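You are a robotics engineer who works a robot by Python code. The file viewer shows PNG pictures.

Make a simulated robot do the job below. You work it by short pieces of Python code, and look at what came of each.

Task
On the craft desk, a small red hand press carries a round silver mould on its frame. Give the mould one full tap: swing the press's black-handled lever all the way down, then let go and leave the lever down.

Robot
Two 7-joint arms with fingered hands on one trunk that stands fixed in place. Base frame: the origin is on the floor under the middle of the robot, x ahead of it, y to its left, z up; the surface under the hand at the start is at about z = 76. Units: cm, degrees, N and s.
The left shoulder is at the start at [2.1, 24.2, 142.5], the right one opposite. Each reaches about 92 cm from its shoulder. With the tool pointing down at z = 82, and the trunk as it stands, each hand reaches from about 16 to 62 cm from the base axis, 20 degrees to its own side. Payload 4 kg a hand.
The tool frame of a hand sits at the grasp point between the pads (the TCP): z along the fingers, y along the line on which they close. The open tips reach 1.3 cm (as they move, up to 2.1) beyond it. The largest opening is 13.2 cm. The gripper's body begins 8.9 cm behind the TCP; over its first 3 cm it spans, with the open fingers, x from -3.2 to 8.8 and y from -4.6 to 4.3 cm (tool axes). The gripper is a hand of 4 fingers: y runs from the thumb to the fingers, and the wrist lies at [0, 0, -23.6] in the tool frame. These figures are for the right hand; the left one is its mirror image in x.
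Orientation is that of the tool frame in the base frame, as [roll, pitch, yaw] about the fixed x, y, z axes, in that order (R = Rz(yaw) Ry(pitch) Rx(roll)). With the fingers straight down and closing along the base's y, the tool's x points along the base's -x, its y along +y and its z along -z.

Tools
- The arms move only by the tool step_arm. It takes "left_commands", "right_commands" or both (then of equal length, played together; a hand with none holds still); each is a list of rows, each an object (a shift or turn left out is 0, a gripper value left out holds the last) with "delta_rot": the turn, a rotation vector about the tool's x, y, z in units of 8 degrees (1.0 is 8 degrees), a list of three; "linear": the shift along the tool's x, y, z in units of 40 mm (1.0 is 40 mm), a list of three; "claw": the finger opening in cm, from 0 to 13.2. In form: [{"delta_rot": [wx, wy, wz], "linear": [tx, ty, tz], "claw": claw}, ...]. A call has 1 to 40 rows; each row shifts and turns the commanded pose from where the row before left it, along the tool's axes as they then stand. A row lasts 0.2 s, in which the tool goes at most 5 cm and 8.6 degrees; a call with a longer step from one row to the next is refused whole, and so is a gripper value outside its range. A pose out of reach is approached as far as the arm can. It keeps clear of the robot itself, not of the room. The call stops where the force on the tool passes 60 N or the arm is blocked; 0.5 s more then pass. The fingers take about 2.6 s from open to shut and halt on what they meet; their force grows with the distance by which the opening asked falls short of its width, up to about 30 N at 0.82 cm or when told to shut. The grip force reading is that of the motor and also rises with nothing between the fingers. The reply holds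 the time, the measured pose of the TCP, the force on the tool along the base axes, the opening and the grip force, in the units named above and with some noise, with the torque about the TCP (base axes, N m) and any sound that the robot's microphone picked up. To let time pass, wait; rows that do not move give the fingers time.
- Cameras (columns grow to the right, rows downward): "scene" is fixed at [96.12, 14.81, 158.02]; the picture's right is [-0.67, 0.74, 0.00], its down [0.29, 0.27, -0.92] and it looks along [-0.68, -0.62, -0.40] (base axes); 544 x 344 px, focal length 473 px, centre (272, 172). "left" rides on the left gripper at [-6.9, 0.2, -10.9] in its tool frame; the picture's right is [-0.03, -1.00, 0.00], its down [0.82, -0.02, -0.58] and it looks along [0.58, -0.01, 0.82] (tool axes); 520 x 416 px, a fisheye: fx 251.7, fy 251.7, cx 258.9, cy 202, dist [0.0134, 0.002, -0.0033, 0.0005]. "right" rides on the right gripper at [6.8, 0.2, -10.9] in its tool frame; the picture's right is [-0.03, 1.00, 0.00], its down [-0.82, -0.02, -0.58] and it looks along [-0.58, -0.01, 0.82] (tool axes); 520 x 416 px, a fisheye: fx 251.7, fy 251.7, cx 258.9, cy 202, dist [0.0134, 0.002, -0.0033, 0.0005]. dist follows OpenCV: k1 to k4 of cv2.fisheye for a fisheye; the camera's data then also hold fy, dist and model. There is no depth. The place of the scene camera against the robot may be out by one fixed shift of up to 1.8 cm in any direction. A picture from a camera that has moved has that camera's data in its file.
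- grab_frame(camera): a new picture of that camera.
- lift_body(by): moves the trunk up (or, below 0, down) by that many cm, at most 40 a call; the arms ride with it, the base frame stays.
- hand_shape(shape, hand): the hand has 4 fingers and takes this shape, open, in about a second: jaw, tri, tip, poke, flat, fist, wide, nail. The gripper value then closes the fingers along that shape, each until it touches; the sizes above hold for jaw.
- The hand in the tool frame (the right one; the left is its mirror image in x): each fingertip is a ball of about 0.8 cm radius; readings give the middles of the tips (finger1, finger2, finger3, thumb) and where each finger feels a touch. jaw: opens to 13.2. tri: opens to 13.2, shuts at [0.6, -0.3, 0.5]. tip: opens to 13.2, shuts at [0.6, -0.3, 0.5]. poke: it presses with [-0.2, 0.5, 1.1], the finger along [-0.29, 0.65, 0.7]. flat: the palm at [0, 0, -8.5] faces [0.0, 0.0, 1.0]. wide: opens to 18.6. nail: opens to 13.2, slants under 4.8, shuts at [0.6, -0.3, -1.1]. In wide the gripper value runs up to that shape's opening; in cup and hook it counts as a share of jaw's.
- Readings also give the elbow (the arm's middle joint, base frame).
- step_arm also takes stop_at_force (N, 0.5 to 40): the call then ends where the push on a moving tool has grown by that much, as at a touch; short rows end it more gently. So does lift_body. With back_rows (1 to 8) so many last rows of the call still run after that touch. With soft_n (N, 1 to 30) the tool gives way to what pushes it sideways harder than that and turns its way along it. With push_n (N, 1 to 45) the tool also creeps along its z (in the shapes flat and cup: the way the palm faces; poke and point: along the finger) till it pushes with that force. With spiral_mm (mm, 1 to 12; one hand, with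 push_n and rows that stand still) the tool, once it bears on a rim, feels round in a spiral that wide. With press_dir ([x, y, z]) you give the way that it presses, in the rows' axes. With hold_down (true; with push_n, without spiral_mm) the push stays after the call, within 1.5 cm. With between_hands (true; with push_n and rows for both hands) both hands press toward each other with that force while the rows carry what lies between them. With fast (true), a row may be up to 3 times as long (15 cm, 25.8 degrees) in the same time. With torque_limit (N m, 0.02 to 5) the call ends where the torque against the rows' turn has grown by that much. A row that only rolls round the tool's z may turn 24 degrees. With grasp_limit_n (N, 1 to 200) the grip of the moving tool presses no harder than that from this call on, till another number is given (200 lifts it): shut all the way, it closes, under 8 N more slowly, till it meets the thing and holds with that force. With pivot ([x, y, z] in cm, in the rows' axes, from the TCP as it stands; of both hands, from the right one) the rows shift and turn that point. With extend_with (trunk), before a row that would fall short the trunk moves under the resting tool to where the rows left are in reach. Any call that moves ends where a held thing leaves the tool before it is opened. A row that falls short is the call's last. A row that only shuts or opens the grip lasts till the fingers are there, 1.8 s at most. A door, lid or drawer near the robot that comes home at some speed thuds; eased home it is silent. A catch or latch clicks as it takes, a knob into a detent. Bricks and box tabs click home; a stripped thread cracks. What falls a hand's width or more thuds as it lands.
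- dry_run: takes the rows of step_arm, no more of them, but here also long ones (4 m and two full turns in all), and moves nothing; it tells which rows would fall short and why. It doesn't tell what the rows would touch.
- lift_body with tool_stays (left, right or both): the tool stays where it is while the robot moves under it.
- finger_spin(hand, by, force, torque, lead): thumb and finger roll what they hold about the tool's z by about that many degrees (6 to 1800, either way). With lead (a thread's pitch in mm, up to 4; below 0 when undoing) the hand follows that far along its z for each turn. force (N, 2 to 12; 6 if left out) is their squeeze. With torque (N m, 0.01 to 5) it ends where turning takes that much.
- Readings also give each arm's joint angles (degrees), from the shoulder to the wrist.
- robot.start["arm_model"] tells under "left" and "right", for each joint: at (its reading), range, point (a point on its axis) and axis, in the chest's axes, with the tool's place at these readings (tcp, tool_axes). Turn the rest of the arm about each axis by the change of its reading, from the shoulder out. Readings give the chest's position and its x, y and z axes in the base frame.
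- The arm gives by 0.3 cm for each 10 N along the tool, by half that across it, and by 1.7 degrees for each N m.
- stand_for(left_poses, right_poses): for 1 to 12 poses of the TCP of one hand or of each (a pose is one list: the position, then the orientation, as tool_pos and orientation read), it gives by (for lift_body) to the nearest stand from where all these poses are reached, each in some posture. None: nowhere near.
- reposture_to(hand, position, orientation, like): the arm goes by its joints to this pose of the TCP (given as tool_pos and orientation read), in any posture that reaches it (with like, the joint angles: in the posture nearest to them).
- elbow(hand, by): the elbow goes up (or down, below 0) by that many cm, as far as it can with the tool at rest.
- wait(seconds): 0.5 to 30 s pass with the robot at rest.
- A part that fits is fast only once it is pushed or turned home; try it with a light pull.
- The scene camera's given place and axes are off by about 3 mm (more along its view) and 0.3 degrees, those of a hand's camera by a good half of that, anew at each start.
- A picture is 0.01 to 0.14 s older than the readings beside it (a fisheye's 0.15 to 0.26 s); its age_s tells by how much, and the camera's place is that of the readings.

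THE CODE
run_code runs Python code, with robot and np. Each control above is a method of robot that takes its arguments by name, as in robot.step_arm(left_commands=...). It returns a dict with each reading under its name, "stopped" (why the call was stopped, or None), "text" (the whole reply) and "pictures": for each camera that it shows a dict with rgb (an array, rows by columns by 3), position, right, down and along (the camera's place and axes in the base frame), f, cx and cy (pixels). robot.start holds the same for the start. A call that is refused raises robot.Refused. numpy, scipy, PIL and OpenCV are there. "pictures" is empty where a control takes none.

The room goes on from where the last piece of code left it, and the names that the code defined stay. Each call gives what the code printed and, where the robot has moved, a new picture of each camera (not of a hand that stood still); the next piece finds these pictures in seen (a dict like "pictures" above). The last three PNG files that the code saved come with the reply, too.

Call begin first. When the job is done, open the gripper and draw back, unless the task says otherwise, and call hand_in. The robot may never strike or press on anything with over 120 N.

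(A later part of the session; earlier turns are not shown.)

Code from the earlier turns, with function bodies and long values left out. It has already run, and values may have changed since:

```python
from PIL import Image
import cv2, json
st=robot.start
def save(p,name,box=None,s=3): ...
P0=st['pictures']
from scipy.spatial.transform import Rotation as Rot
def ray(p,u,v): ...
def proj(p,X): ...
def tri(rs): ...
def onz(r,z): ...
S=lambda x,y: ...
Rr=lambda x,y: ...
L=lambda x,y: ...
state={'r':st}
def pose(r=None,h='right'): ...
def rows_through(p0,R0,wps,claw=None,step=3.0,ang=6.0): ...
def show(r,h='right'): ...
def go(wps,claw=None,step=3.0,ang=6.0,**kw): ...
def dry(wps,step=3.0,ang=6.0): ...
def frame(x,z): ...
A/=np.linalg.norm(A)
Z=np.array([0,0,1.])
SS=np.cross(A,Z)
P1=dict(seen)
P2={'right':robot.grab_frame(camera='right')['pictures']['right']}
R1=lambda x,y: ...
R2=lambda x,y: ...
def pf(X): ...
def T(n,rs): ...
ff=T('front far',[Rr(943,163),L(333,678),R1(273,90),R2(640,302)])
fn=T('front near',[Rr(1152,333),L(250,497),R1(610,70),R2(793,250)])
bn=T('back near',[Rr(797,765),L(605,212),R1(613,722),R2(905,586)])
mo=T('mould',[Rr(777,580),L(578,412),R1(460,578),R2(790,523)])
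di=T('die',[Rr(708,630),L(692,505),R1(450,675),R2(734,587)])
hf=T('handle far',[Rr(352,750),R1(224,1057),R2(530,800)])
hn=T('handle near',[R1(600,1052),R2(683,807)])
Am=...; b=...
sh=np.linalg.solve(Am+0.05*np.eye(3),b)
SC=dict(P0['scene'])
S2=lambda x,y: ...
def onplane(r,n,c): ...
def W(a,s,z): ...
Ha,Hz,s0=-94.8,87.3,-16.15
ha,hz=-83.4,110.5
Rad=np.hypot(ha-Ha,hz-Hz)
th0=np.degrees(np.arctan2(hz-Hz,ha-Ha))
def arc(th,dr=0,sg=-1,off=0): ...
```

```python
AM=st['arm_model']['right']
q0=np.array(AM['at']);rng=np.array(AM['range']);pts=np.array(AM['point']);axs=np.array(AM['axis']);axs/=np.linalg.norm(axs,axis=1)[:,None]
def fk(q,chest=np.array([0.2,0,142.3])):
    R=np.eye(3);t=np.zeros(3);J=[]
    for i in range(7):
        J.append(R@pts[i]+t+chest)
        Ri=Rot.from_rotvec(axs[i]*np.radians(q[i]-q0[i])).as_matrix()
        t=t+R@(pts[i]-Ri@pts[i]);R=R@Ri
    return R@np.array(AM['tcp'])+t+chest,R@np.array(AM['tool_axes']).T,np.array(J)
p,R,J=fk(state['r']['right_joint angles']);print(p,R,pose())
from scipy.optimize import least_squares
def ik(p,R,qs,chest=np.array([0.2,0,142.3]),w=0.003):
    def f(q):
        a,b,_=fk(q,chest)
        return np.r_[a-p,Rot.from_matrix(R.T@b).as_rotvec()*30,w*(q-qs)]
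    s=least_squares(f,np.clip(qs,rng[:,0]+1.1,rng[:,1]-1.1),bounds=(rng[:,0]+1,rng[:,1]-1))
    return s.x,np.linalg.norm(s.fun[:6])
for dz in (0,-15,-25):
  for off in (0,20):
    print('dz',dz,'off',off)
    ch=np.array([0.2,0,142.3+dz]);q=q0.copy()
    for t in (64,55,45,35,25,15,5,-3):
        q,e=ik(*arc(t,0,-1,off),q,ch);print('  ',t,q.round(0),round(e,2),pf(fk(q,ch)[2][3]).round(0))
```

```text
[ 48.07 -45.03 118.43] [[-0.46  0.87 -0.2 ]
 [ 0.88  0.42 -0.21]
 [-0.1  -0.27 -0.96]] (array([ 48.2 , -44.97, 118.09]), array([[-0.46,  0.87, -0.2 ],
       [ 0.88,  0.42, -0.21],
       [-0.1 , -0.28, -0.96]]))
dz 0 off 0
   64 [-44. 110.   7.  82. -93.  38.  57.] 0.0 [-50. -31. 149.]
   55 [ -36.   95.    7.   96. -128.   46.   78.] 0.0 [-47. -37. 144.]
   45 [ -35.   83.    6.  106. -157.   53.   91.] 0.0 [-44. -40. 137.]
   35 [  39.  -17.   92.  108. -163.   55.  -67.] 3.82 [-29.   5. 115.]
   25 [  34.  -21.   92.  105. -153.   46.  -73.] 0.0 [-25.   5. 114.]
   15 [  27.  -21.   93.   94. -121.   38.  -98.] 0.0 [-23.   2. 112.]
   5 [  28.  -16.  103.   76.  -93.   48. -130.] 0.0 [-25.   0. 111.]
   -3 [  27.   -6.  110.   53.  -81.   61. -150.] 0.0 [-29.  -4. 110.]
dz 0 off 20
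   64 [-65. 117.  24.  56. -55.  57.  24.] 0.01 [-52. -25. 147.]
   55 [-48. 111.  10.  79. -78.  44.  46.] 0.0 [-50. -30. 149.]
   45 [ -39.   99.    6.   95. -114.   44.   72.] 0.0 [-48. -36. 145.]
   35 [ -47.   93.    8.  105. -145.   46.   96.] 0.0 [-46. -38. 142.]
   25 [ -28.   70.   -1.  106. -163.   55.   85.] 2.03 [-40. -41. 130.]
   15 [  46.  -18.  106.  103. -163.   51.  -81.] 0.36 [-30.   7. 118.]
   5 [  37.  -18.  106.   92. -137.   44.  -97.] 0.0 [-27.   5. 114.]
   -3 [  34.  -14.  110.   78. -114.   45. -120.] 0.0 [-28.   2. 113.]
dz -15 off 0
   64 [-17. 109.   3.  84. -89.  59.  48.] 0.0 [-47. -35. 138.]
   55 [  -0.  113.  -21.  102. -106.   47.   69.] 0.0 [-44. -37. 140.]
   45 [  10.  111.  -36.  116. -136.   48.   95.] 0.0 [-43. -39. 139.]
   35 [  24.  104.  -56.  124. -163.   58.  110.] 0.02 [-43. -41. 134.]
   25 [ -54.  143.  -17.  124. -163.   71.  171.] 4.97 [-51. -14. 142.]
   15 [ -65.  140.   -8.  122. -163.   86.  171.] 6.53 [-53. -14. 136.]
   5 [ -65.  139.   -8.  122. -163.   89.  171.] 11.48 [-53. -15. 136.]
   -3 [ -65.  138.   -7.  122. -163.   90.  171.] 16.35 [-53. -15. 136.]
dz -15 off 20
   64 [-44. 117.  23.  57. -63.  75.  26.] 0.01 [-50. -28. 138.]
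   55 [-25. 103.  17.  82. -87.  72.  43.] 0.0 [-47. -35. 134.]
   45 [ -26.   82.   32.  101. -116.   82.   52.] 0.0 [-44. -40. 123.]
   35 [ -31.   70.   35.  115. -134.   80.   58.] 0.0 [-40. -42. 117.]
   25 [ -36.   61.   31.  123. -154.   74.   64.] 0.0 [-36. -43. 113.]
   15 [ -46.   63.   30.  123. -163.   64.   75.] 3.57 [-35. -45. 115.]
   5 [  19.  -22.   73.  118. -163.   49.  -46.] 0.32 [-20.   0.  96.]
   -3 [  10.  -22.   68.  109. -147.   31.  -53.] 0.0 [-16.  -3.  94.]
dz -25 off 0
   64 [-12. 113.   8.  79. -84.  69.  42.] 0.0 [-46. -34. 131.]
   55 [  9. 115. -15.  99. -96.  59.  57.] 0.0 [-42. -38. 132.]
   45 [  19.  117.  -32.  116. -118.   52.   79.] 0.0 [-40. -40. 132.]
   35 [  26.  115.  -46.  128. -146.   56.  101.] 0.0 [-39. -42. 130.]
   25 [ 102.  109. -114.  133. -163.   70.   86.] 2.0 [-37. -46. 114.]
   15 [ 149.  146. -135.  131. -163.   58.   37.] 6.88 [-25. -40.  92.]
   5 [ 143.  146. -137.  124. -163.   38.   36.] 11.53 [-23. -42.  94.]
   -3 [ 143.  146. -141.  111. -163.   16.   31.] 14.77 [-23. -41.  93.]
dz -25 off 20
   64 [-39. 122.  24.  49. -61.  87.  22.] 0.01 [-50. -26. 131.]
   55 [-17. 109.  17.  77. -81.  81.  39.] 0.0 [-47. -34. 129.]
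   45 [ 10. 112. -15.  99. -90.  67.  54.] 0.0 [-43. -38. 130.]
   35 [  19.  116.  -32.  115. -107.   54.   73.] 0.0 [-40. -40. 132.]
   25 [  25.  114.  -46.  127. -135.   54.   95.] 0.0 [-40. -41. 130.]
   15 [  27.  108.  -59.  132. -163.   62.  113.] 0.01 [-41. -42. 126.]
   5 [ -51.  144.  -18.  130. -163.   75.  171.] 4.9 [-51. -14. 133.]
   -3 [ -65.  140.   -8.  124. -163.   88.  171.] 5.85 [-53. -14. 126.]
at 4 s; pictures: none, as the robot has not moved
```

```python
for dz in (0,-10):
 for sg in (1,-1):
  for off in (-10,0,10):
    print('dz',dz,'sg',sg,'off',off)
    ch=np.array([0.2,0,142.3+dz]);q=np.array([-10,90,-15,90,70,-45,70 if sg==1 else -110.])
    for t in (64,55,45,35,25,15,5,-3):
        q,e=ik(*arc(t,0,sg,off),q,ch)
        if t in (64,45,25,5,-3):print('  ',t,q.round(0),round(e,2),pf(fk(q,ch)[2][3]).round(0))
```

```text
dz 0 sg 1 off -10
   64 [  6.  81. -17.  90.  50. -57.  60.] 0.0 [-46. -38. 136.]
   45 [ -9.  88. -31. 108.   4. -55. 113.] 0.0 [-45. -39. 139.]
   25 [-12.  67. -38. 100. -38. -70. 127.] 0.0 [-41. -39. 127.]
   5 [ -2.  43. -49.  63. -69. -78. 148.] 0.0 [-35. -31. 115.]
   -3 [  9.  28. -55.  27. -78. -82. 167.] 0.01 [-34. -21. 111.]
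dz 0 sg 1 off 0
   64 [ 19.  76. -21.  82.  59. -68.  46.] 0.0 [-47. -36. 134.]
   45 [  1.  91. -36. 106.  22. -49. 101.] 0.0 [-45. -39. 141.]
   25 [ -8.  75. -42. 105. -23. -66. 125.] 0.0 [-43. -39. 131.]
   5 [ -3.  51. -51.  76. -57. -75. 141.] 0.0 [-37. -34. 118.]
   -3 [  3.  40. -55.  53. -67. -77. 153.] 0.0 [-35. -28. 114.]
dz 0 sg 1 off 10
   64 [ 32.  71. -25.  71.  62. -79.  35.] 0.0 [-48. -32. 133.]
   45 [  8.  90. -38. 102.  43. -49.  83.] 0.0 [-46. -39. 141.]
   25 [ -3.  80. -45. 107.  -8. -59. 121.] 0.0 [-44. -39. 134.]
   5 [ -3.  58. -52.  85. -45. -70. 136.] 0.0 [-39. -35. 121.]
   -3 [  0.  47. -55.  68. -56. -72. 145.] 0.0 [-37. -31. 117.]
dz 0 sg -1 off -10
   64 [   6.   81.  -17.   90.   50.  -57. -120.] 0.0 [-46. -38. 136.]
   45 [ -9.  88. -31. 108.   4. -55. -67.] 0.0 [-45. -39. 139.]
   25 [-12.  67. -38. 100. -38. -70. -53.] 0.0 [-41. -39. 127.]
   5 [ -2.  43. -49.  63. -69. -78. -32.] 0.0 [-35. -31. 115.]
   -3 [  9.  28. -55.  27. -78. -82. -13.] 0.01 [-34. -21. 111.]
dz 0 sg -1 off 0
   64 [  19.   76.  -21.   82.   59.  -68. -134.] 0.0 [-47. -36. 134.]
   45 [  1.  91. -36. 106.  22. -49. -79.] 0.0 [-45. -39. 141.]
   25 [ -8.  75. -42. 105. -23. -66. -55.] 0.0 [-43. -39. 131.]
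   5 [ -3.  51. -51.  76. -57. -75. -39.] 0.0 [-37. -34. 118.]
   -3 [  3.  40. -55.  53. -67. -77. -27.] 0.0 [-35. -28. 114.]
dz 0 sg -1 off 10
   64 [  32.   71.  -25.   71.   62.  -79. -145.] 0.0 [-48. -32. 133.]
   45 [  8.  90. -38. 102.  43. -49. -97.] 0.0 [-46. -39. 141.]
   25 [ -3.  80. -45. 107.  -8. -59. -59.] 0.0 [-44. -39. 134.]
   5 [ -3.  58. -52.  85. -45. -70. -44.] 0.0 [-39. -35. 121.]
   -3 [  0.  47. -55.  68. -56. -72. -35.] 0.0 [-37. -31. 117.]
dz -10 sg 1 off -10
   64 [-10. 103.  -8.  94.  68. -51.  64.] 0.0 [-46. -37. 139.]
   45 [  4. 104. -40. 117.  16. -54. 114.] 0.0 [-45. -39. 139.]
   25 [ -3.  86. -49. 117. -25. -78. 130.] 0.0 [-45. -39. 127.]
   5 [ -1.  62. -57.  90. -55. -89. 139.] 0.0 [-41. -36. 113.]
   -3 [  2.  51. -59.  72. -64. -91. 146.] 0.0 [-39. -32. 108.]
dz -10 sg 1 off 0
   64 [-23. 108.   3.  85.  88. -53.  51.] 0.0 [-47. -34. 141.]
   45 [  2. 107. -34. 114.  36. -47. 101.] 0.0 [-45. -38. 141.]
   25 [ -2.  92. -46. 120. -12. -70. 128.] 0.0 [-45. -39. 131.]
   5 [ -4.  67. -54.  99. -46. -83. 135.] 0.0 [-42. -37. 116.]
   -3 [ -1.  57. -57.  84. -56. -85. 141.] 0.0 [-40. -35. 111.]
dz -10 sg 1 off 10
   64 [-36. 112.  13.  73. 105. -59.  38.] 0.0 [-49. -31. 142.]
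   45 [-32.  75.  30. 108.  48. -73.  59.] 0.0 [-42. -41. 125.]
   25 [-36.  55.  20. 120.   4. -64.  73.] 0.0 [-33. -43. 115.]
   5 [-30.  34.   6. 106. -48. -47.  95.] 0.0 [-24. -38. 106.]
   -3 [-26.  32.   0.  93. -71. -48. 115.] 0.0 [-25. -36. 104.]
dz -10 sg -1 off -10
   64 [ -10.  103.   -8.   94.   68.  -51. -116.] 0.0 [-46. -37. 139.]
   45 [  4. 104. -40. 117.  16. -54. -66.] 0.0 [-45. -39. 139.]
   25 [ -3.  86. -49. 117. -25. -78. -50.] 0.0 [-45. -39. 127.]
   5 [ -1.  61. -57.  90. -55. -89. -41.] 0.0 [-41. -36. 113.]
   -3 [  2.  51. -59.  72. -64. -91. -34.] 0.0 [-39. -32. 108.]
dz -10 sg -1 off 0
   64 [ -23.  108.    3.   85.   88.  -53. -129.] 0.0 [-47. -34. 141.]
   45 [  2. 107. -34. 114.  36. -47. -79.] 0.0 [-45. -38. 141.]
   25 [ -2.  92. -46. 120. -12. -70. -52.] 0.0 [-45. -39. 131.]
   5 [ -4.  67. -54.  99. -46. -83. -45.] 0.0 [-42. -37. 116.]
   -3 [ -1.  57. -57.  84. -56. -85. -39.] 0.0 [-40. -35. 111.]
dz -10 sg -1 off 10
   64 [ -36.  112.   13.   73.  105.  -59. -142.] 0.0 [-49. -31. 142.]
   45 [ -32.   75.   30.  108.   48.  -73. -121.] 0.0 [-42. -41. 125.]
   25 [ -36.   55.   20.  120.    4.  -64. -107.] 0.0 [-33. -43. 115.]
   5 [-30.  34.   6. 106. -48. -47. -85.] 0.0 [-25. -38. 106.]
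   -3 [-26.  32.   0.  93. -71. -48. -65.] 0.0 [-25. -36. 104.]
at 4 s; pictures: none, as the robot has not moved
```

```python
r=go([(W(-56,-10,122),frame(A,-Z))])
qn=np.array(r['right_joint angles'])
pt,Rt=W(-62,-16.15,120),arc(th0,0,1,5)[1]
qt,e=ik(pt,Rt,np.array([5,95,-25,105,50,-55,70.]));print(qt,e)
for k in np.linspace(0,1,9):
    p,R,J=fk(qn+(qt-qn)*k);print(round(k,2),p,pf(p),'wrist',pf(J[5]),'elbow',pf(J[3]))
print('left',pf(np.array(r['left_tool_pos'])))
```

```text
t 6.3 stopped None pos [32.23, -46.81, 121.88] ori [179.8, -0.2, 134.6] F [0.4, 0.0, -0.4] T [0.0, 0.02, 0.01] open 13.18 grip 0.0 q [4.2, 121.6, -20.0, 123.4, -68.9, 61.4, 156.5] elbow [3.53, -54.89, 160.42]
[ 20.71 120.18 -42.1  129.18  78.34 -52.24  78.34] 0.0015924800021994321
0.0 [ 32.16 -46.85 122.17] [-55.88 -10.31 122.17] wrist [-55.88 -10.49 145.81] elbow [-41.47 -36.16 160.25]
0.12 [ 35.12 -39.76 123.34] [-52.96  -3.21 123.34] wrist [-55.65 -11.29 145.39] elbow [-41.08 -36.73 160.08]
0.25 [ 39.46 -35.86 126.56] [-53.26   2.62 126.56] wrist [-55.4  -12.06 144.96] elbow [-40.7  -37.29 159.88]
0.38 [ 44.1  -36.   130.02] [-56.64   5.81 130.02] wrist [-55.13 -12.81 144.51] elbow [-40.32 -37.84 159.66]
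0.5 [ 47.57 -39.79 132.  ] [-61.77   5.59 132.  ] wrist [-54.84 -13.54 144.04] elbow [-39.95 -38.38 159.42]
0.62 [ 48.52 -45.67 131.48] [-66.6    2.11 131.48] wrist [-54.53 -14.24 143.56] elbow [-39.59 -38.91 159.15]
0.75 [ 46.13 -51.46 128.47] [-69.01  -3.67 128.47] wrist [-54.19 -14.91 143.07] elbow [-39.22 -39.43 158.86]
0.88 [ 40.44 -55.09 124.06] [-67.57 -10.26 124.06] wrist [-53.84 -15.55 142.56] elbow [-38.87 -39.94 158.55]
1.0 [ 32.34 -55.31 120.  ] [-62.   -16.15 120.  ] wrist [-53.47 -16.15 142.04] elbow [-38.52 -40.44 158.22]
left [-36.84  29.54 132.63]
at 6 s; pictures: scene, right
```

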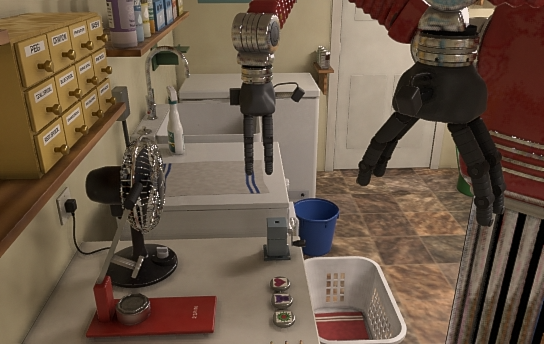

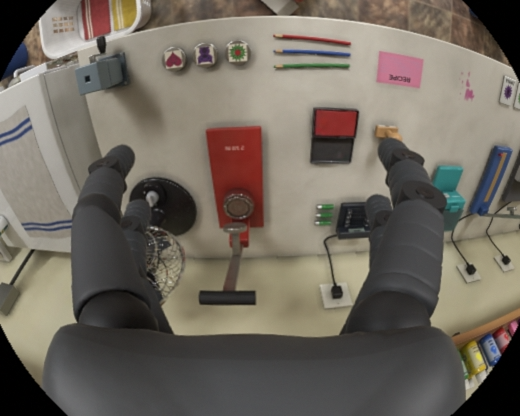

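```python
P3=dict(seen)
r=robot.step_arm(right_commands=[{'claw':6.5}]);state['r']=r
eul=Rot.from_matrix(Rt).as_euler('xyz',degrees=True)
r=robot.reposture_to(hand='right',position=list(map(float,pt)),orientation=list(map(float,eul)),like=list(map(float,qt)));state['r']=r;show(r)
for off in (0,5,10):
    dry([arc(th0,8,1,off),arc(th0,0,1,off)]+[arc(t,0,1,off) for t in (55,45,35,25,15,10,5,0,-5)]+[arc(-3,8,1,off)],step=4,ang=8)
```

```text
t 13.1 stopped None pos [32.26, -55.2, 119.93] ori [159.0, 0.1, 44.9] F [0.3, 0.0, 0.2] T [0.02, 0.01, -0.01] open 6.5 grip 0.1 q [21.4, 120.1, -42.2, 129.3, 78.6, -52.8, 78.1] elbow [-1.58, -56.12, 158.11]
every row is in reach
right fingertips at the last pose, as now bent (base frame): [[33.3, -53.7, 89.6], [30.8, -56.2, 89.6], [31.1, -56.5, 81.7], [33.6, -54.0, 81.7]]
every row is in reach
right fingertips at the last pose, as now bent (base frame): [[33.5, -53.9, 89.6], [31.0, -56.4, 89.6], [30.8, -56.3, 81.6], [33.4, -53.7, 81.6]]
every row is in reach
right fingertips at the last pose, as now bent (base frame): [[33.8, -54.1, 89.5], [31.2, -56.7, 89.5], [30.6, -56.0, 81.5], [33.1, -53.4, 81.6]]
at 13 s; pictures: scene, right
```

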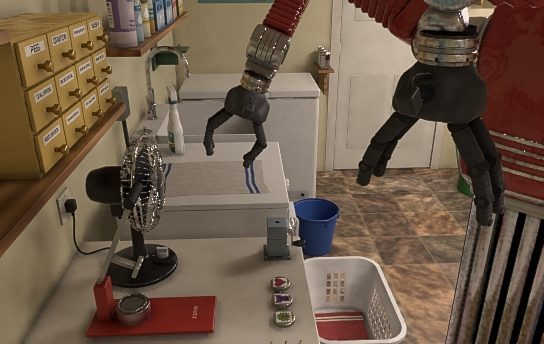

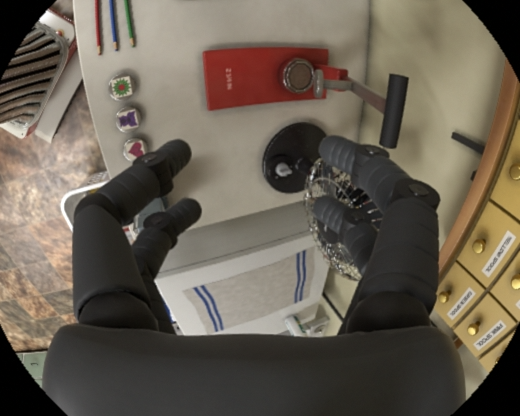

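```python
P4=dict(seen)
def tri2d(r1,r2):
    o1,d1=r1;o2,d2=r2
    M=np.array([[d1@A,-d2@A],[d1[2],-d2[2]]]);t=np.linalg.solve(M,[(o2-o1)@A,(o2-o1)[2]]);return pf(o1+t[0]*d1),pf(o2+t[1]*d2)
print('shelf edge',tri2d(ray(SC,60,182),ray(P4['right'],463,205)))
print('knob',tri2d(ray(SC,64,150),ray(P4['right'],479,246)))
T('hn',[R1(600,1052),R2(683,807),S2(445,175),ray(P4['right'],399,76)])
T('hf',[Rr(352,750),R1(224,1057),S2(495,72),ray(P4['right'],389,144)])
OFF=3
r=go([arc(th0,7,1,OFF)],stop_at_force=None) if False else go([arc(th0,7,1,OFF)],step=2)
```

```text
shelf edge (array([-93.64,  -3.3 , 119.46]), array([-93.64, -27.01, 119.46]))
knob (array([-92.89,  -5.97, 124.97]), array([-92.89, -30.23, 124.97]))
hn [ 50.84 -67.54 110.14] a,s,z [-83.73 -11.69 110.14] [0.11 0.12 0.06 0.15]
hf [ 44.27 -73.49 110.69] a,s,z [-83.3  -20.54 110.69] [0.06 0.09 0.22 0.18]
t 15.6 stopped None pos [45.35, -68.49, 117.0] ori [156.8, -0.2, 45.0] F [-0.2, -1.0, 0.4] T [-0.02, 0.03, 0.0] open 6.5 grip 0.1 q [15.2, 84.7, -15.4, 89.5, 67.8, -73.7, 48.5] elbow [5.82, -59.6, 139.33]
at 16 s; pictures: scene, right
```

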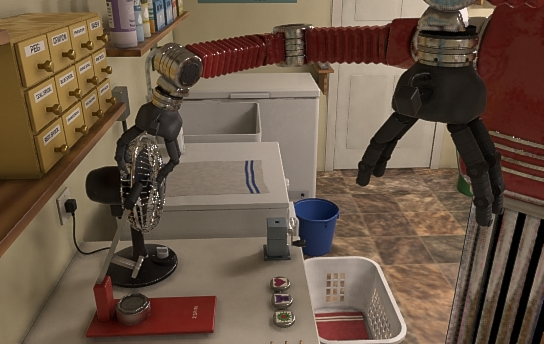

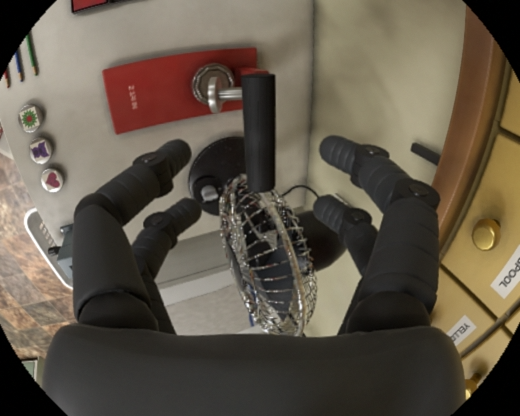

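```python
P5=dict(seen)
hn=T('hn',[R1(600,1052),R2(683,807),S2(445,175),ray(P4['right'],399,76),ray(P5['right'],259,76)])
hf=T('hf',[Rr(352,750),R1(224,1057),S2(495,72),ray(P4['right'],389,144),ray(P5['right'],261,187)])
hc=pf((hn+hf)/2);print(hc)
ha,s0,hz=hc
Rad=np.hypot(ha-Ha,hz-Hz);th0=np.degrees(np.arctan2(hz-Hz,ha-Ha));print(Rad,th0)
r=go([arc(th0,-0.3,1,OFF)],step=1,stop_at_force=4)
print(pf(pose()[0]))
save(robot.grab_frame(camera='scene')['pictures']['scene'],'a.png',(60,110,260,344),5)
```

```text
hn [ 50.83 -67.44 110.18] a,s,z [-83.65 -11.63 110.18] [0.08 0.14 0.1  0.17 0.15]
hf [ 44.27 -73.47 110.69] a,s,z [-83.28 -20.53 110.69] [0.06 0.1  0.23 0.17 0.05]
[-83.47 -16.08 110.44]
25.76209837345874 63.90140086192609
t 19.1 stopped None pos [47.78, -70.52, 110.01] ori [156.6, -0.1, 44.9] F [-0.3, 0.4, -0.3] T [0.02, -0.01, -0.04] open 6.5 grip 0.0 q [21.2, 73.1, -19.2, 78.6, 58.7, -71.7, 42.2] elbow [8.69, -57.79, 133.11]
[-83.67 -15.96 110.01]
at 19 s; pictures: scene, right, a.png
```

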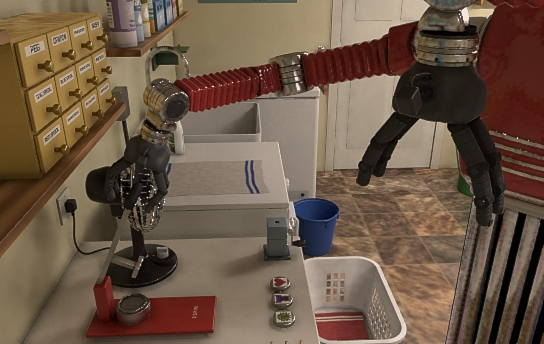

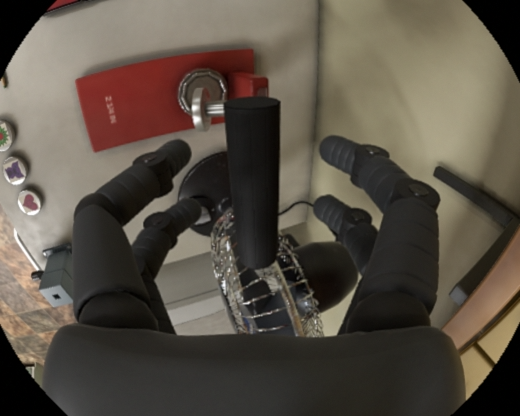

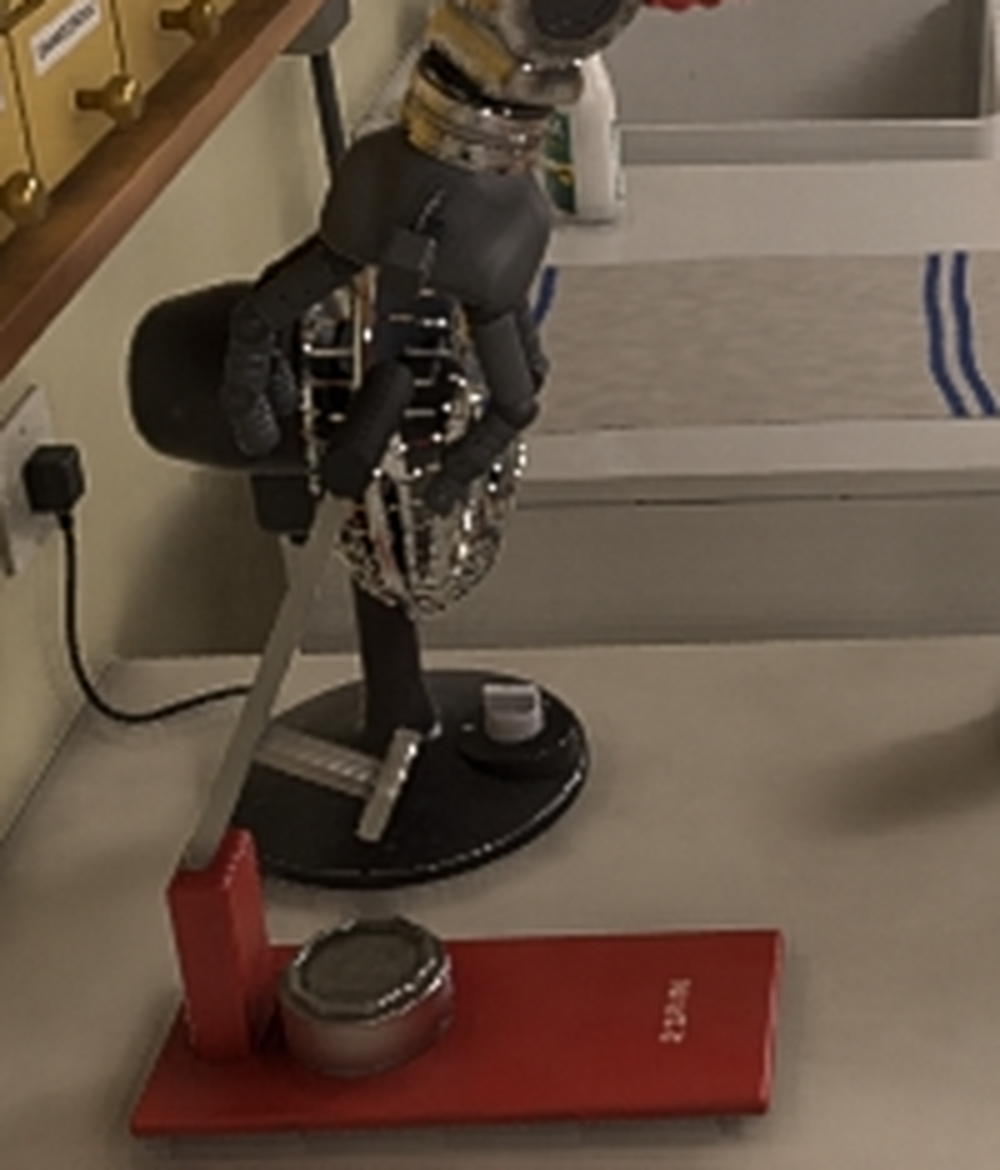

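```python
P6=dict(seen)
print(proj(P6['right'],hn),proj(P6['right'],hf))
r=go([arc(th0,0.05,1,OFF)],step=1)
r=robot.step_arm(right_commands=[{'claw':0.0},{},{},{}],grasp_limit_n=16);state['r']=r;print(r['text'])
print(pf(pose()[0]))
```

```text
[260.18 100.63] [261.41 256.43]
t 19.8 stopped None pos [47.44, -70.42, 110.57] ori [157.2, 0.0, 44.8] F [-0.8, 0.0, -0.4] T [0.04, 0.03, 0.02] open 6.5 grip 0.1 q [21.2, 73.7, -18.9, 79.0, 59.5, -72.5, 42.1] elbow [8.84, -57.9, 133.21]
time_s: 23.2
left_tool_pos: [46.86, -5.21, 132.65]
left_orientation: [179.9, -0.1, -180.0]
left_wrist_force: [0.0, -0.3, 0.0]
left_mean force: [-0.01, -0.18, -0.15]
left_wrist_torque: [-0.01, 0.0, 0.02]
left_opening: 13.19
left_grip_force: 0.1
left_shape: jaw
left_fingertips: [[-1.8, 7.38, 0.46], [1.78, 7.41, 0.47], [1.82, -7.4, 0.5], [-1.78, -7.46, 0.53]]
left_joint angles: [111.9, 6.9, -95.9, 82.2, -68.1, 89.9, -15.8]
left_elbow: [35.13, 25.36, 155.22]
right_tool_pos: [47.47, -70.49, 110.47]
right_orientation: [157.4, 0.0, 45.0]
right_wrist_force: [0.2, 0.7, -2.0]
right_mean force: [0.03, 0.17, -0.07]
right_wrist_torque: [0.01, 0.0, 0.03]
right_opening: 1.84
right_grip_force: 15.6
right_shape: jaw
right_fingertips: [[1.77, 1.62, 0.6], [-1.73, 1.62, 0.48], [-1.76, -1.51, 0.45], [1.85, -1.66, 0.5]]
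right_touch: [[1.79, 1.17, 0.23], [-1.82, 1.2, 0.18], [-1.8, -1.1, 0.33], [1.85, -1.06, 0.33]]
right_joint angles: [21.0, 73.7, -18.9, 79.1, 59.6, -72.3, 42.0]
right_elbow: [8.84, -57.9, 133.21]
right joints allow a turn about the tool's z of: [220.0, -210.0]
trunk travel left (down, up): [-65.0, 10.5]
chest position: [0.16, -0.04, 142.41]
chest axes: [[1.0, 0.0, -0.0039], [0.0, 1.0, 0.0005], [0.0039, -0.0005, 1.0]]
[-83.43 -16.16 110.47]
at 23 s; pictures: scene, right
```

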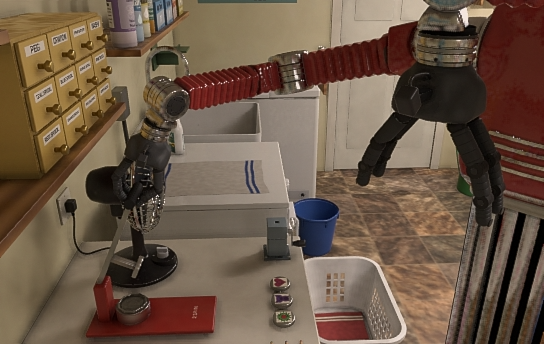

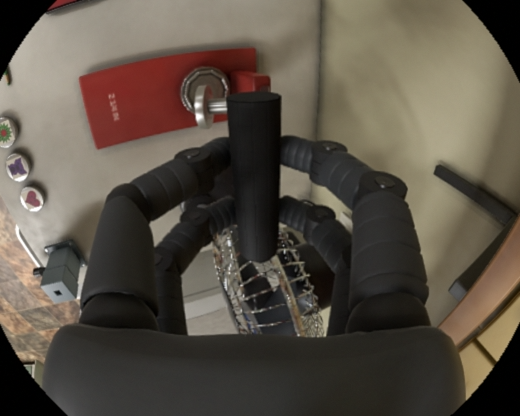

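```python
def info(r):
    p,R=pose(r);c=pf(p);th=np.degrees(np.arctan2(c[2]-Hz,c[0]-Ha));rad=np.hypot(c[2]-Hz,c[0]-Ha)
    F=np.array(r.get('right_mean force',r['right_wrist_force']));t=np.radians(th)
    u=np.cos(t)*A+np.sin(t)*Z;v=-np.sin(t)*A+np.cos(t)*Z
    print('  asz',c,'th %.1f rad %.2f'%(th,rad),'Frad %.1f Ftan(up) %.1f Fs %.1f'%(F@u,F@v,F@SS),'touch',r.get('right_touch'),[l for l in r['text'].split('\n') if 'sound' in l.lower() or 'hear' in l.lower()])
    return th
def swing(t1,dth=2.5,**kw):
    p,R=pose();c=pf(p);th=np.degrees(np.arctan2(c[2]-Hz,c[0]-Ha))
    n=max(1,int(np.ceil(abs(th-t1)/dth)))
    wps=[arc(t,DR,1,OFF) for t in np.linspace(th,t1,n+1)[1:]]
    rows=rows_through(p,R,wps)+[{},{},{}]
    r=robot.step_arm(right_commands=rows,**kw);state['r']=r;show(r);info(r);return r
DR=0.05
r=swing(56,stop_at_force=12)
if not r['stopped']: r=swing(48,stop_at_force=12)
```

```text
t 25.4 stopped None pos [45.53, -68.39, 108.77] ori [148.5, 0.3, 45.0] F [1.7, -4.4, -0.6] T [0.04, 0.01, 0.0] open 1.83 grip 16.2 q [2.2, 84.3, -17.8, 93.4, 54.2, -57.0, 62.4] elbow [5.09, -59.39, 138.2]
  asz [-80.58 -16.05 108.77] th 56.5 rad 25.75 Frad -2.5 Ftan(up) 4.0 Fs -1.6 touch [[1.74, 1.18, 0.24], [-1.79, 1.24, 0.29], [-1.77, -1.1, 0.32], [1.79, -1.04, 0.33]] []
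t 27.7 stopped None pos [43.51, -66.34, 106.65] ori [141.1, 0.1, 44.7] F [3.5, -5.5, 0.3] T [0.0, -0.04, 0.06] open 1.77 grip 16.0 q [-6.6, 91.3, -23.7, 102.9, 37.4, -48.5, 87.9] elbow [5.02, -59.55, 141.82]
  asz [-77.7  -16.03 106.65] th 48.5 rad 25.82 Frad -3.8 Ftan(up) 4.3 Fs -1.6 touch [[1.83, 1.2, 0.25], [-1.89, 1.19, 0.25], [-1.77, -1.05, 0.28], [1.79, -1.09, 0.28]] []
at 28 s; pictures: scene, right
```

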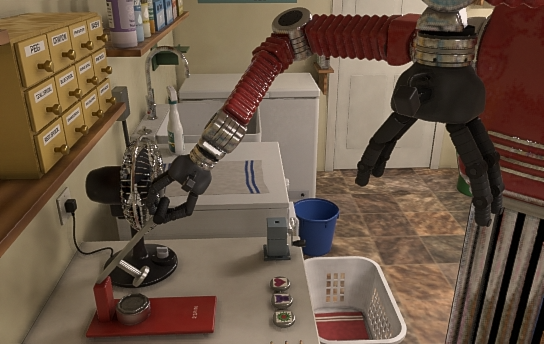

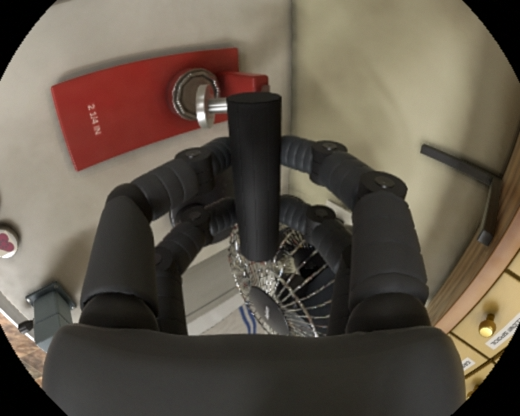

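```python
def trim(r):
    global DR,s0
    p,R=pose(r);c=pf(p);t=np.arctan2(c[2]-Hz,c[0]-Ha)
    F=np.array(r.get('right_mean force',r['right_wrist_force']));u=np.cos(t)*A+np.sin(t)*Z
    DR+=np.clip(0.035*(F@u),-0.3,0.3); s0+=np.clip(0.02*(F@SS),-0.15,0.15); print('  DR',round(DR,2),'s0',round(s0,2))
for t in (39,30,21):
    trim(r); r=swing(t,stop_at_force=12)
    if r['stopped']: break
```

```text
DR -0.08 s0 -16.11
t 30.2 stopped None pos [41.49, -64.23, 103.45] ori [131.8, -0.2, 45.2] F [4.2, -4.8, -1.0] T [0.01, -0.01, -0.02] open 1.74 grip 16.1 q [-10.5, 89.0, -29.6, 108.6, 11.5, -52.0, 109.8] elbow [4.27, -59.5, 140.04]
  asz [-74.78 -15.97 103.45] th 38.9 rad 25.72 Frad -4.4 Ftan(up) 4.1 Fs -0.6 touch [[1.84, 1.13, 0.31], [-1.84, 1.15, 0.32], [-1.82, -1.1, 0.37], [1.79, -1.11, 0.33]] []
  DR -0.24 s0 -16.12
t 32.6 stopped None pos [39.98, -62.81, 100.2] ori [123.2, -0.2, 44.8] F [5.0, -1.8, 0.1] T [0.01, 0.02, 0.04] open 1.7 grip 16.1 q [-13.1, 80.0, -31.8, 108.1, -8.6, -59.7, 118.1] elbow [2.82, -58.63, 134.12]
  asz [-72.71 -16.04 100.2 ] th 30.3 rad 25.58 Frad -4.3 Ftan(up) 2.6 Fs 2.2 touch [[1.84, 1.06, 0.25], [-1.82, 1.24, 0.2], [-1.74, -0.95, 0.19], [1.76, -1.04, 0.25]] []
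  DR -0.39 s0 -16.08
t 34.3 stopped stopped in row 3 (right hand): the force on the tool changed by as much as was asked; the commanded pose now lies on the row's line, as far along as the tool got pos [40.23, -63.19, 98.31] ori [118.5, 0.0, 45.3] F [11.3, -6.2, -3.0] T [-0.05, 0.0, 0.09] open 1.14 grip 15.9 q [-14.4, 73.8, -30.5, 104.1, -17.8, -60.0, 118.6] elbow [1.4, -57.74, 130.84]
  asz [-73.15 -16.13  98.31] th 27.0 rad 24.29 Frad -12.4 Ftan(up) 2.9 Fs 3.6 touch [[1.58, 0.67, -0.14], [-1.9, 0.6, -0.42], [-1.81, -0.44, -0.38], [1.78, -0.91, -0.78]] []
at 34 s; pictures: scene, right
```

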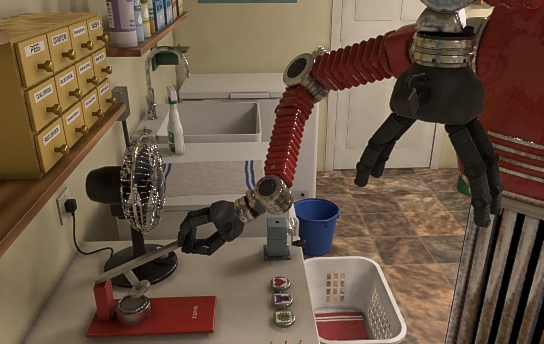

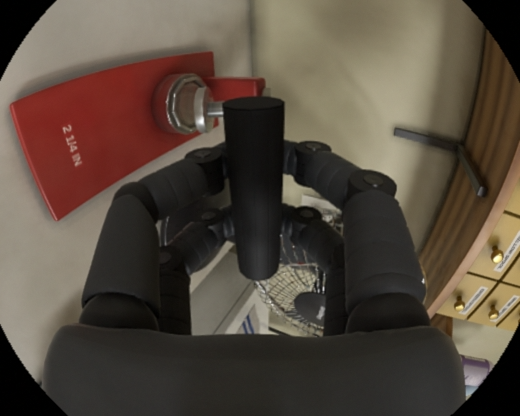

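```python
r=robot.step_arm(right_commands=[{'claw':3.6},{},{},{}]);state['r']=r;show(r);info(r)
g=robot.grab_frame(camera='scene')['pictures']['scene'];save(g,'a.png',(40,170,320,344),5)
g2=robot.grab_frame(camera='right')['pictures']['right'];P7={'scene':g,'right':g2}
im=np.array(Image.fromarray(g2['rgb']).resize((1560,1248),Image.LANCZOS))
for t in (24,26,28):
    for ds in (-4.45,4.45):
        u=proj(g2,arc(t,0)[0]+ds*SS);cv2.circle(im,tuple(((u+.5)*3).astype(int)),4,(0,255,0),-1)
Image.fromarray(im).save('b.png')
```

```text
t 37.7 stopped None pos [40.45, -63.15, 97.98] ori [118.6, 0.1, 44.9] F [0.7, -0.2, -1.4] T [0.02, -0.01, 0.0] open 3.51 grip 0.0 q [-13.4, 72.7, -30.6, 102.9, -17.5, -59.6, 117.4] elbow [1.68, -57.53, 130.12]
  asz [-73.28 -15.95  97.98] th 26.4 rad 24.03 Frad -0.4 Ftan(up) -0.6 Fs 0.5 touch None []
at 38 s; pictures: scene, right, a.png, b.png
```

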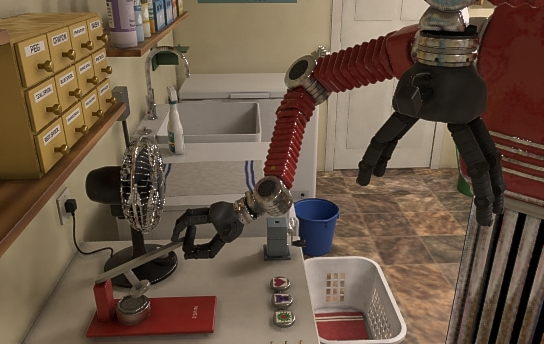

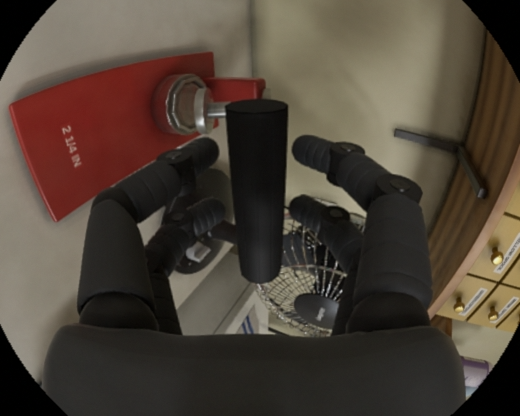

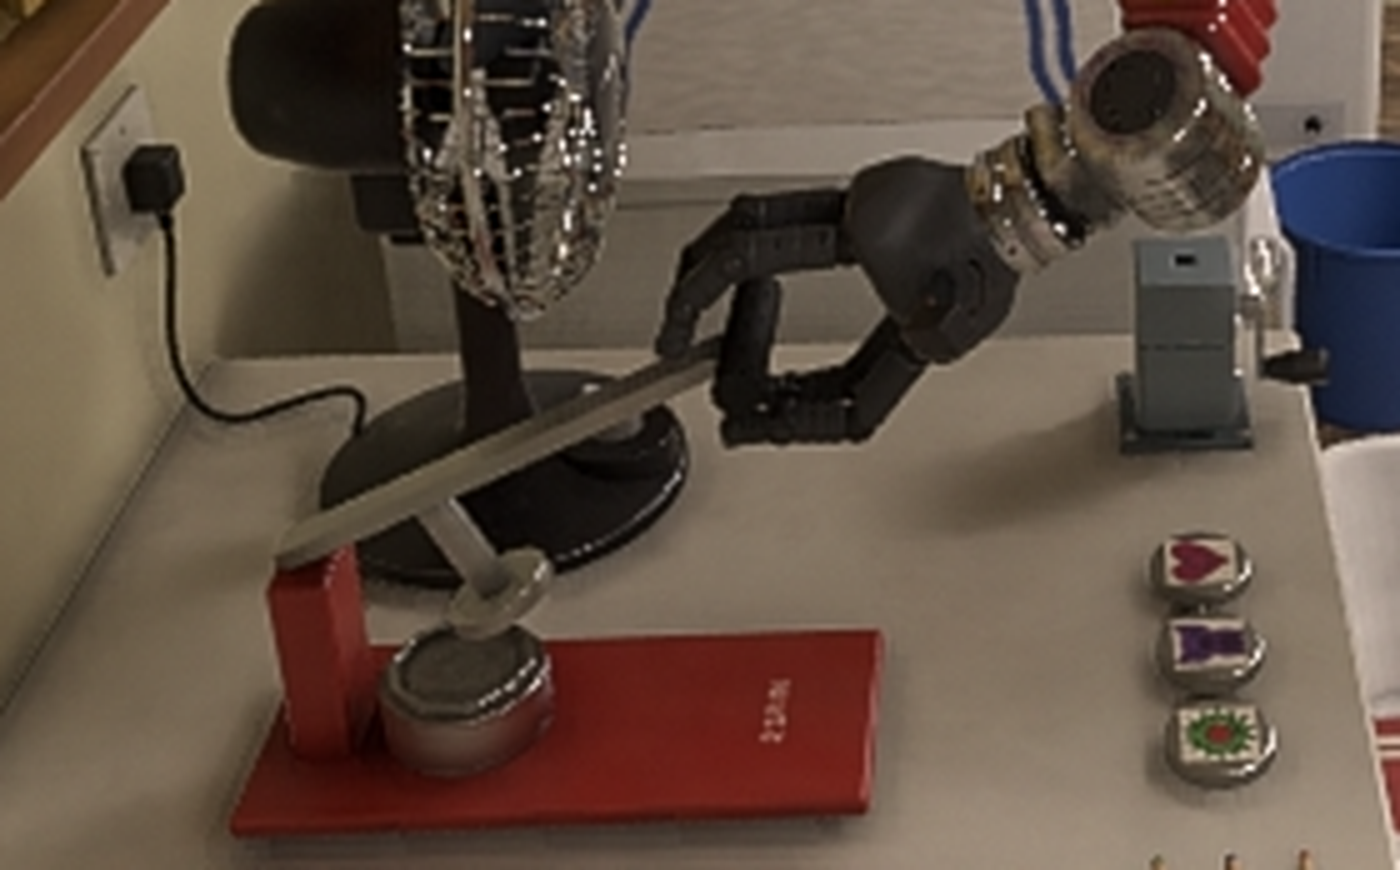

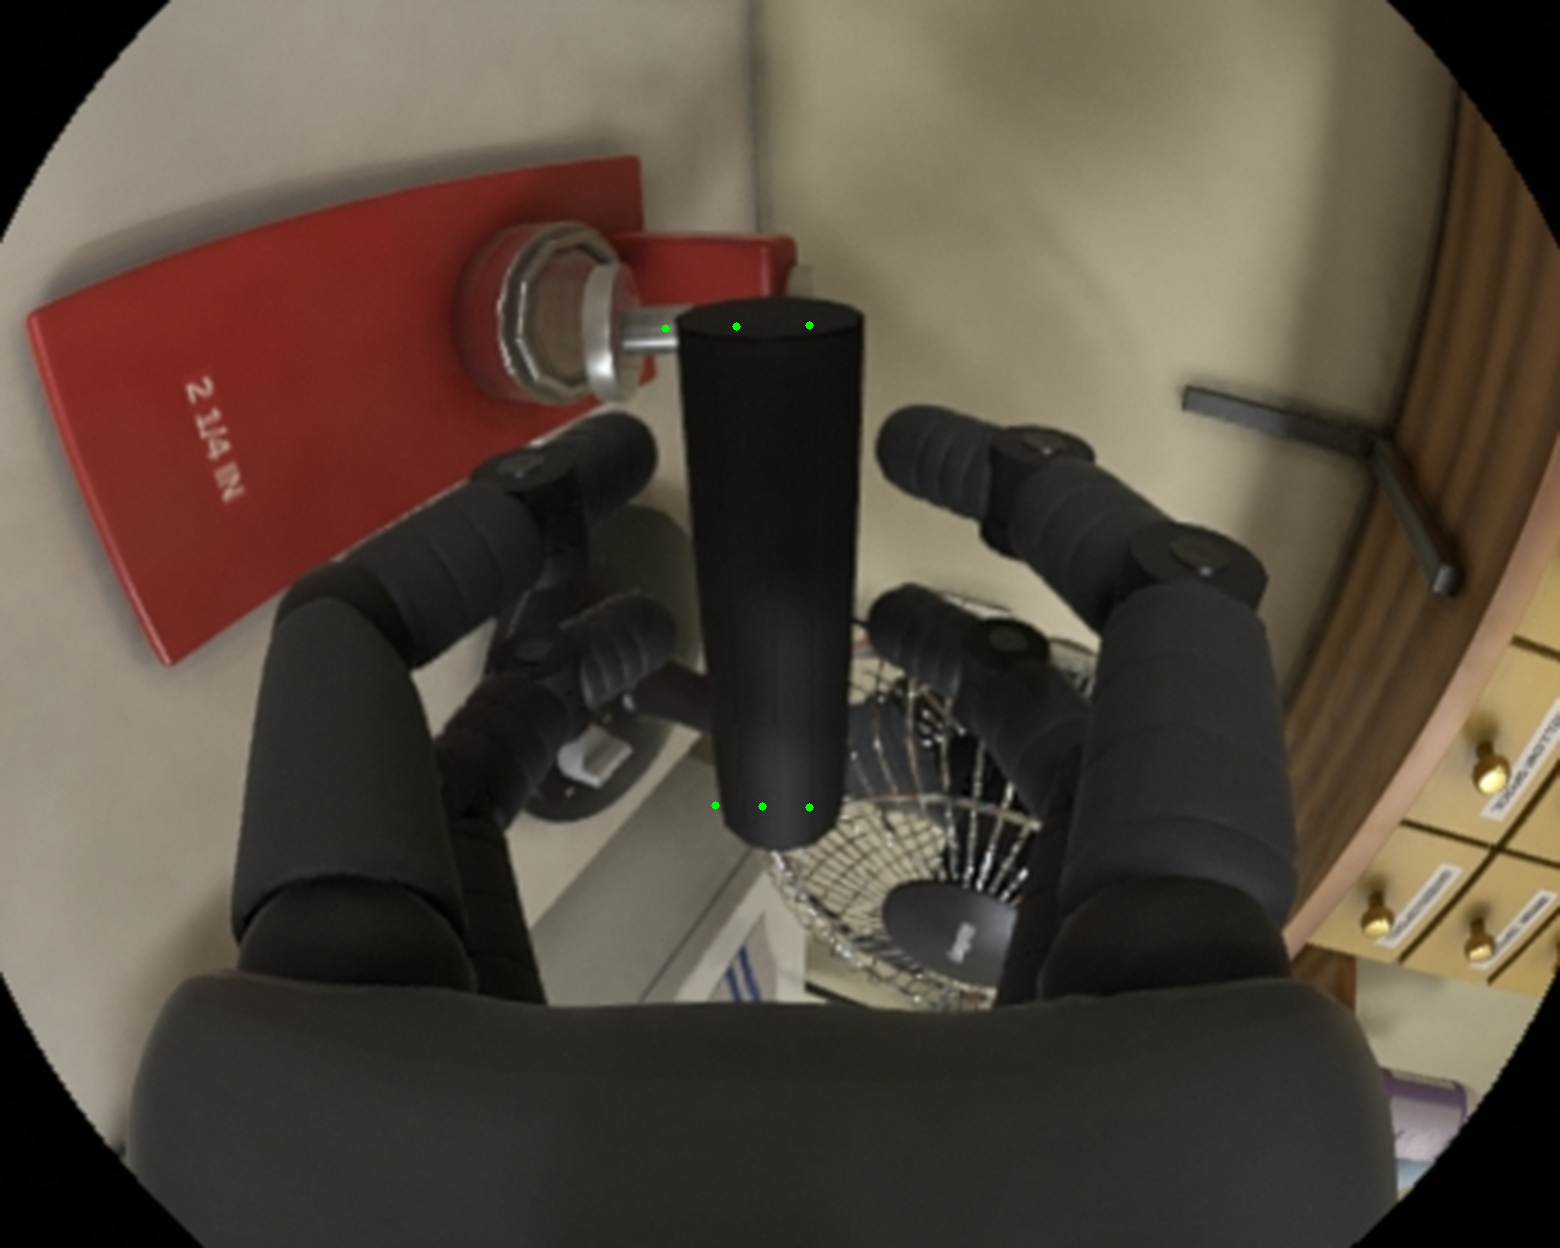

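```python
DR=0.3;s0=-16.08
r=go([arc(26.9,DR,1,OFF)],step=0.7);info(r)
r=robot.step_arm(right_commands=[{'claw':1.9},{},{},{}],grasp_limit_n=200);state['r']=r;show(r);info(r)
r=swing(19,stop_at_force=12)
if not r['stopped']: r=swing(11,stop_at_force=12)
```

```text
t 38.6 stopped None pos [38.4, -61.54, 99.32] ori [119.8, 0.0, 45.0] F [0.6, 0.1, 0.2] T [-0.02, -0.01, 0.0] open 3.51 grip 0.0 q [-17.7, 77.2, -29.9, 109.5, -15.8, -63.3, 120.5] elbow [1.91, -58.62, 132.99]
  asz [-70.69 -16.26  99.32] th 26.5 rad 26.94 Frad -0.2 Ftan(up) 0.3 Fs 0.5 touch None []
t 40.5 stopped None pos [38.37, -61.36, 99.39] ori [120.0, 0.1, 45.1] F [-3.1, 2.5, 1.7] T [0.01, 0.04, 0.0] open 2.02 grip 3.0 q [-17.9, 77.3, -29.9, 109.7, -15.8, -63.5, 120.5] elbow [1.76, -58.28, 132.68]
  asz [-70.54 -16.16  99.39] th 26.5 rad 27.10 Frad 3.4 Ftan(up) -0.2 Fs -0.1 touch [[1.83, 0.92, 0.79], [-1.77, 1.05, 0.83], [-1.83, -1.12, 0.85], [1.86, -1.09, 0.76]] []
t 41.8 stopped stopped in row 2 (right hand): the force on the tool changed by as much as was asked; the commanded pose now lies on the row's line, as far along as the tool got pos [37.87, -61.13, 98.33] ori [118.5, -0.2, 45.2] F [-5.1, 3.9, -0.3] T [0.02, 0.06, 0.02] open 1.91 grip 5.3 q [-17.9, 74.4, -30.3, 108.2, -19.6, -63.8, 121.0] elbow [1.04, -57.8, 131.08]
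  asz [-70.03 -16.35  98.33] th 24.0 rad 27.12 Frad 5.7 Ftan(up) -2.9 Fs -0.9 touch [[1.86, 1.08, 0.74], [-1.75, 1.03, 0.77], [-1.8, -1.08, 0.67], [1.76, -1.1, 0.89]] []
at 42 s; pictures: scene, right
```

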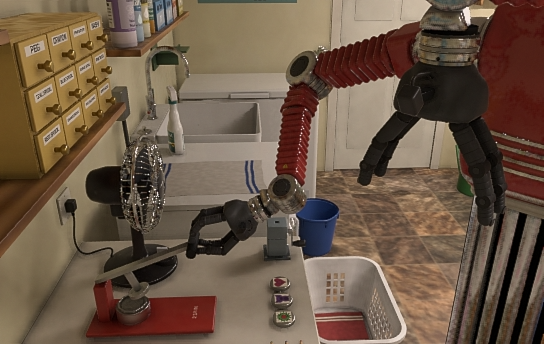

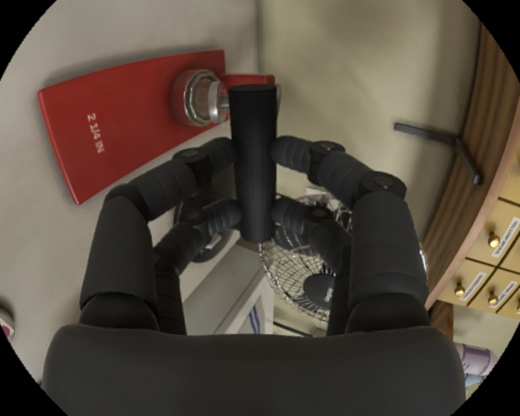

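```python
r=robot.step_arm(right_commands=[{'claw':3.8},{},{}]);state['r']=r;show(r);info(r)
r=robot.step_arm(right_commands=[{'linear':[0,0,0.02]},{},{},{},{}]);state['r']=r;show(r);info(r)
def handle_th(g,u,v):
    X=pf(onplane(ray(g,u,v),SS,-11.63));return np.degrees(np.arctan2(X[2]-Hz,X[0]-Ha)),np.hypot(X[2]-Hz,X[0]-Ha)
```

```text
t 44.9 stopped None pos [37.89, -61.01, 98.21] ori [118.5, -0.2, 45.2] F [0.3, 0.8, -0.6] T [0.01, 0.01, -0.01] open 3.87 grip 0.0 q [-18.0, 74.1, -30.4, 108.3, -19.9, -64.0, 121.0] elbow [1.02, -57.72, 131.15]
  asz [-69.96 -16.25  98.21] th 23.7 rad 27.13 Frad 0.9 Ftan(up) -0.2 Fs -0.3 touch None []
t 46.0 stopped None pos [38.34, -61.5, 98.36] ori [118.5, -0.2, 45.2] F [0.2, 0.0, 0.8] T [0.01, 0.0, -0.01] open 3.87 grip 0.1 q [-17.6, 74.5, -30.1, 107.7, -19.3, -63.3, 120.7] elbow [1.2, -57.97, 131.32]
  asz [-70.62 -16.28  98.36] th 24.6 rad 26.59 Frad -0.4 Ftan(up) 0.1 Fs 0.2 touch None []
at 46 s; pictures: scene, right
```

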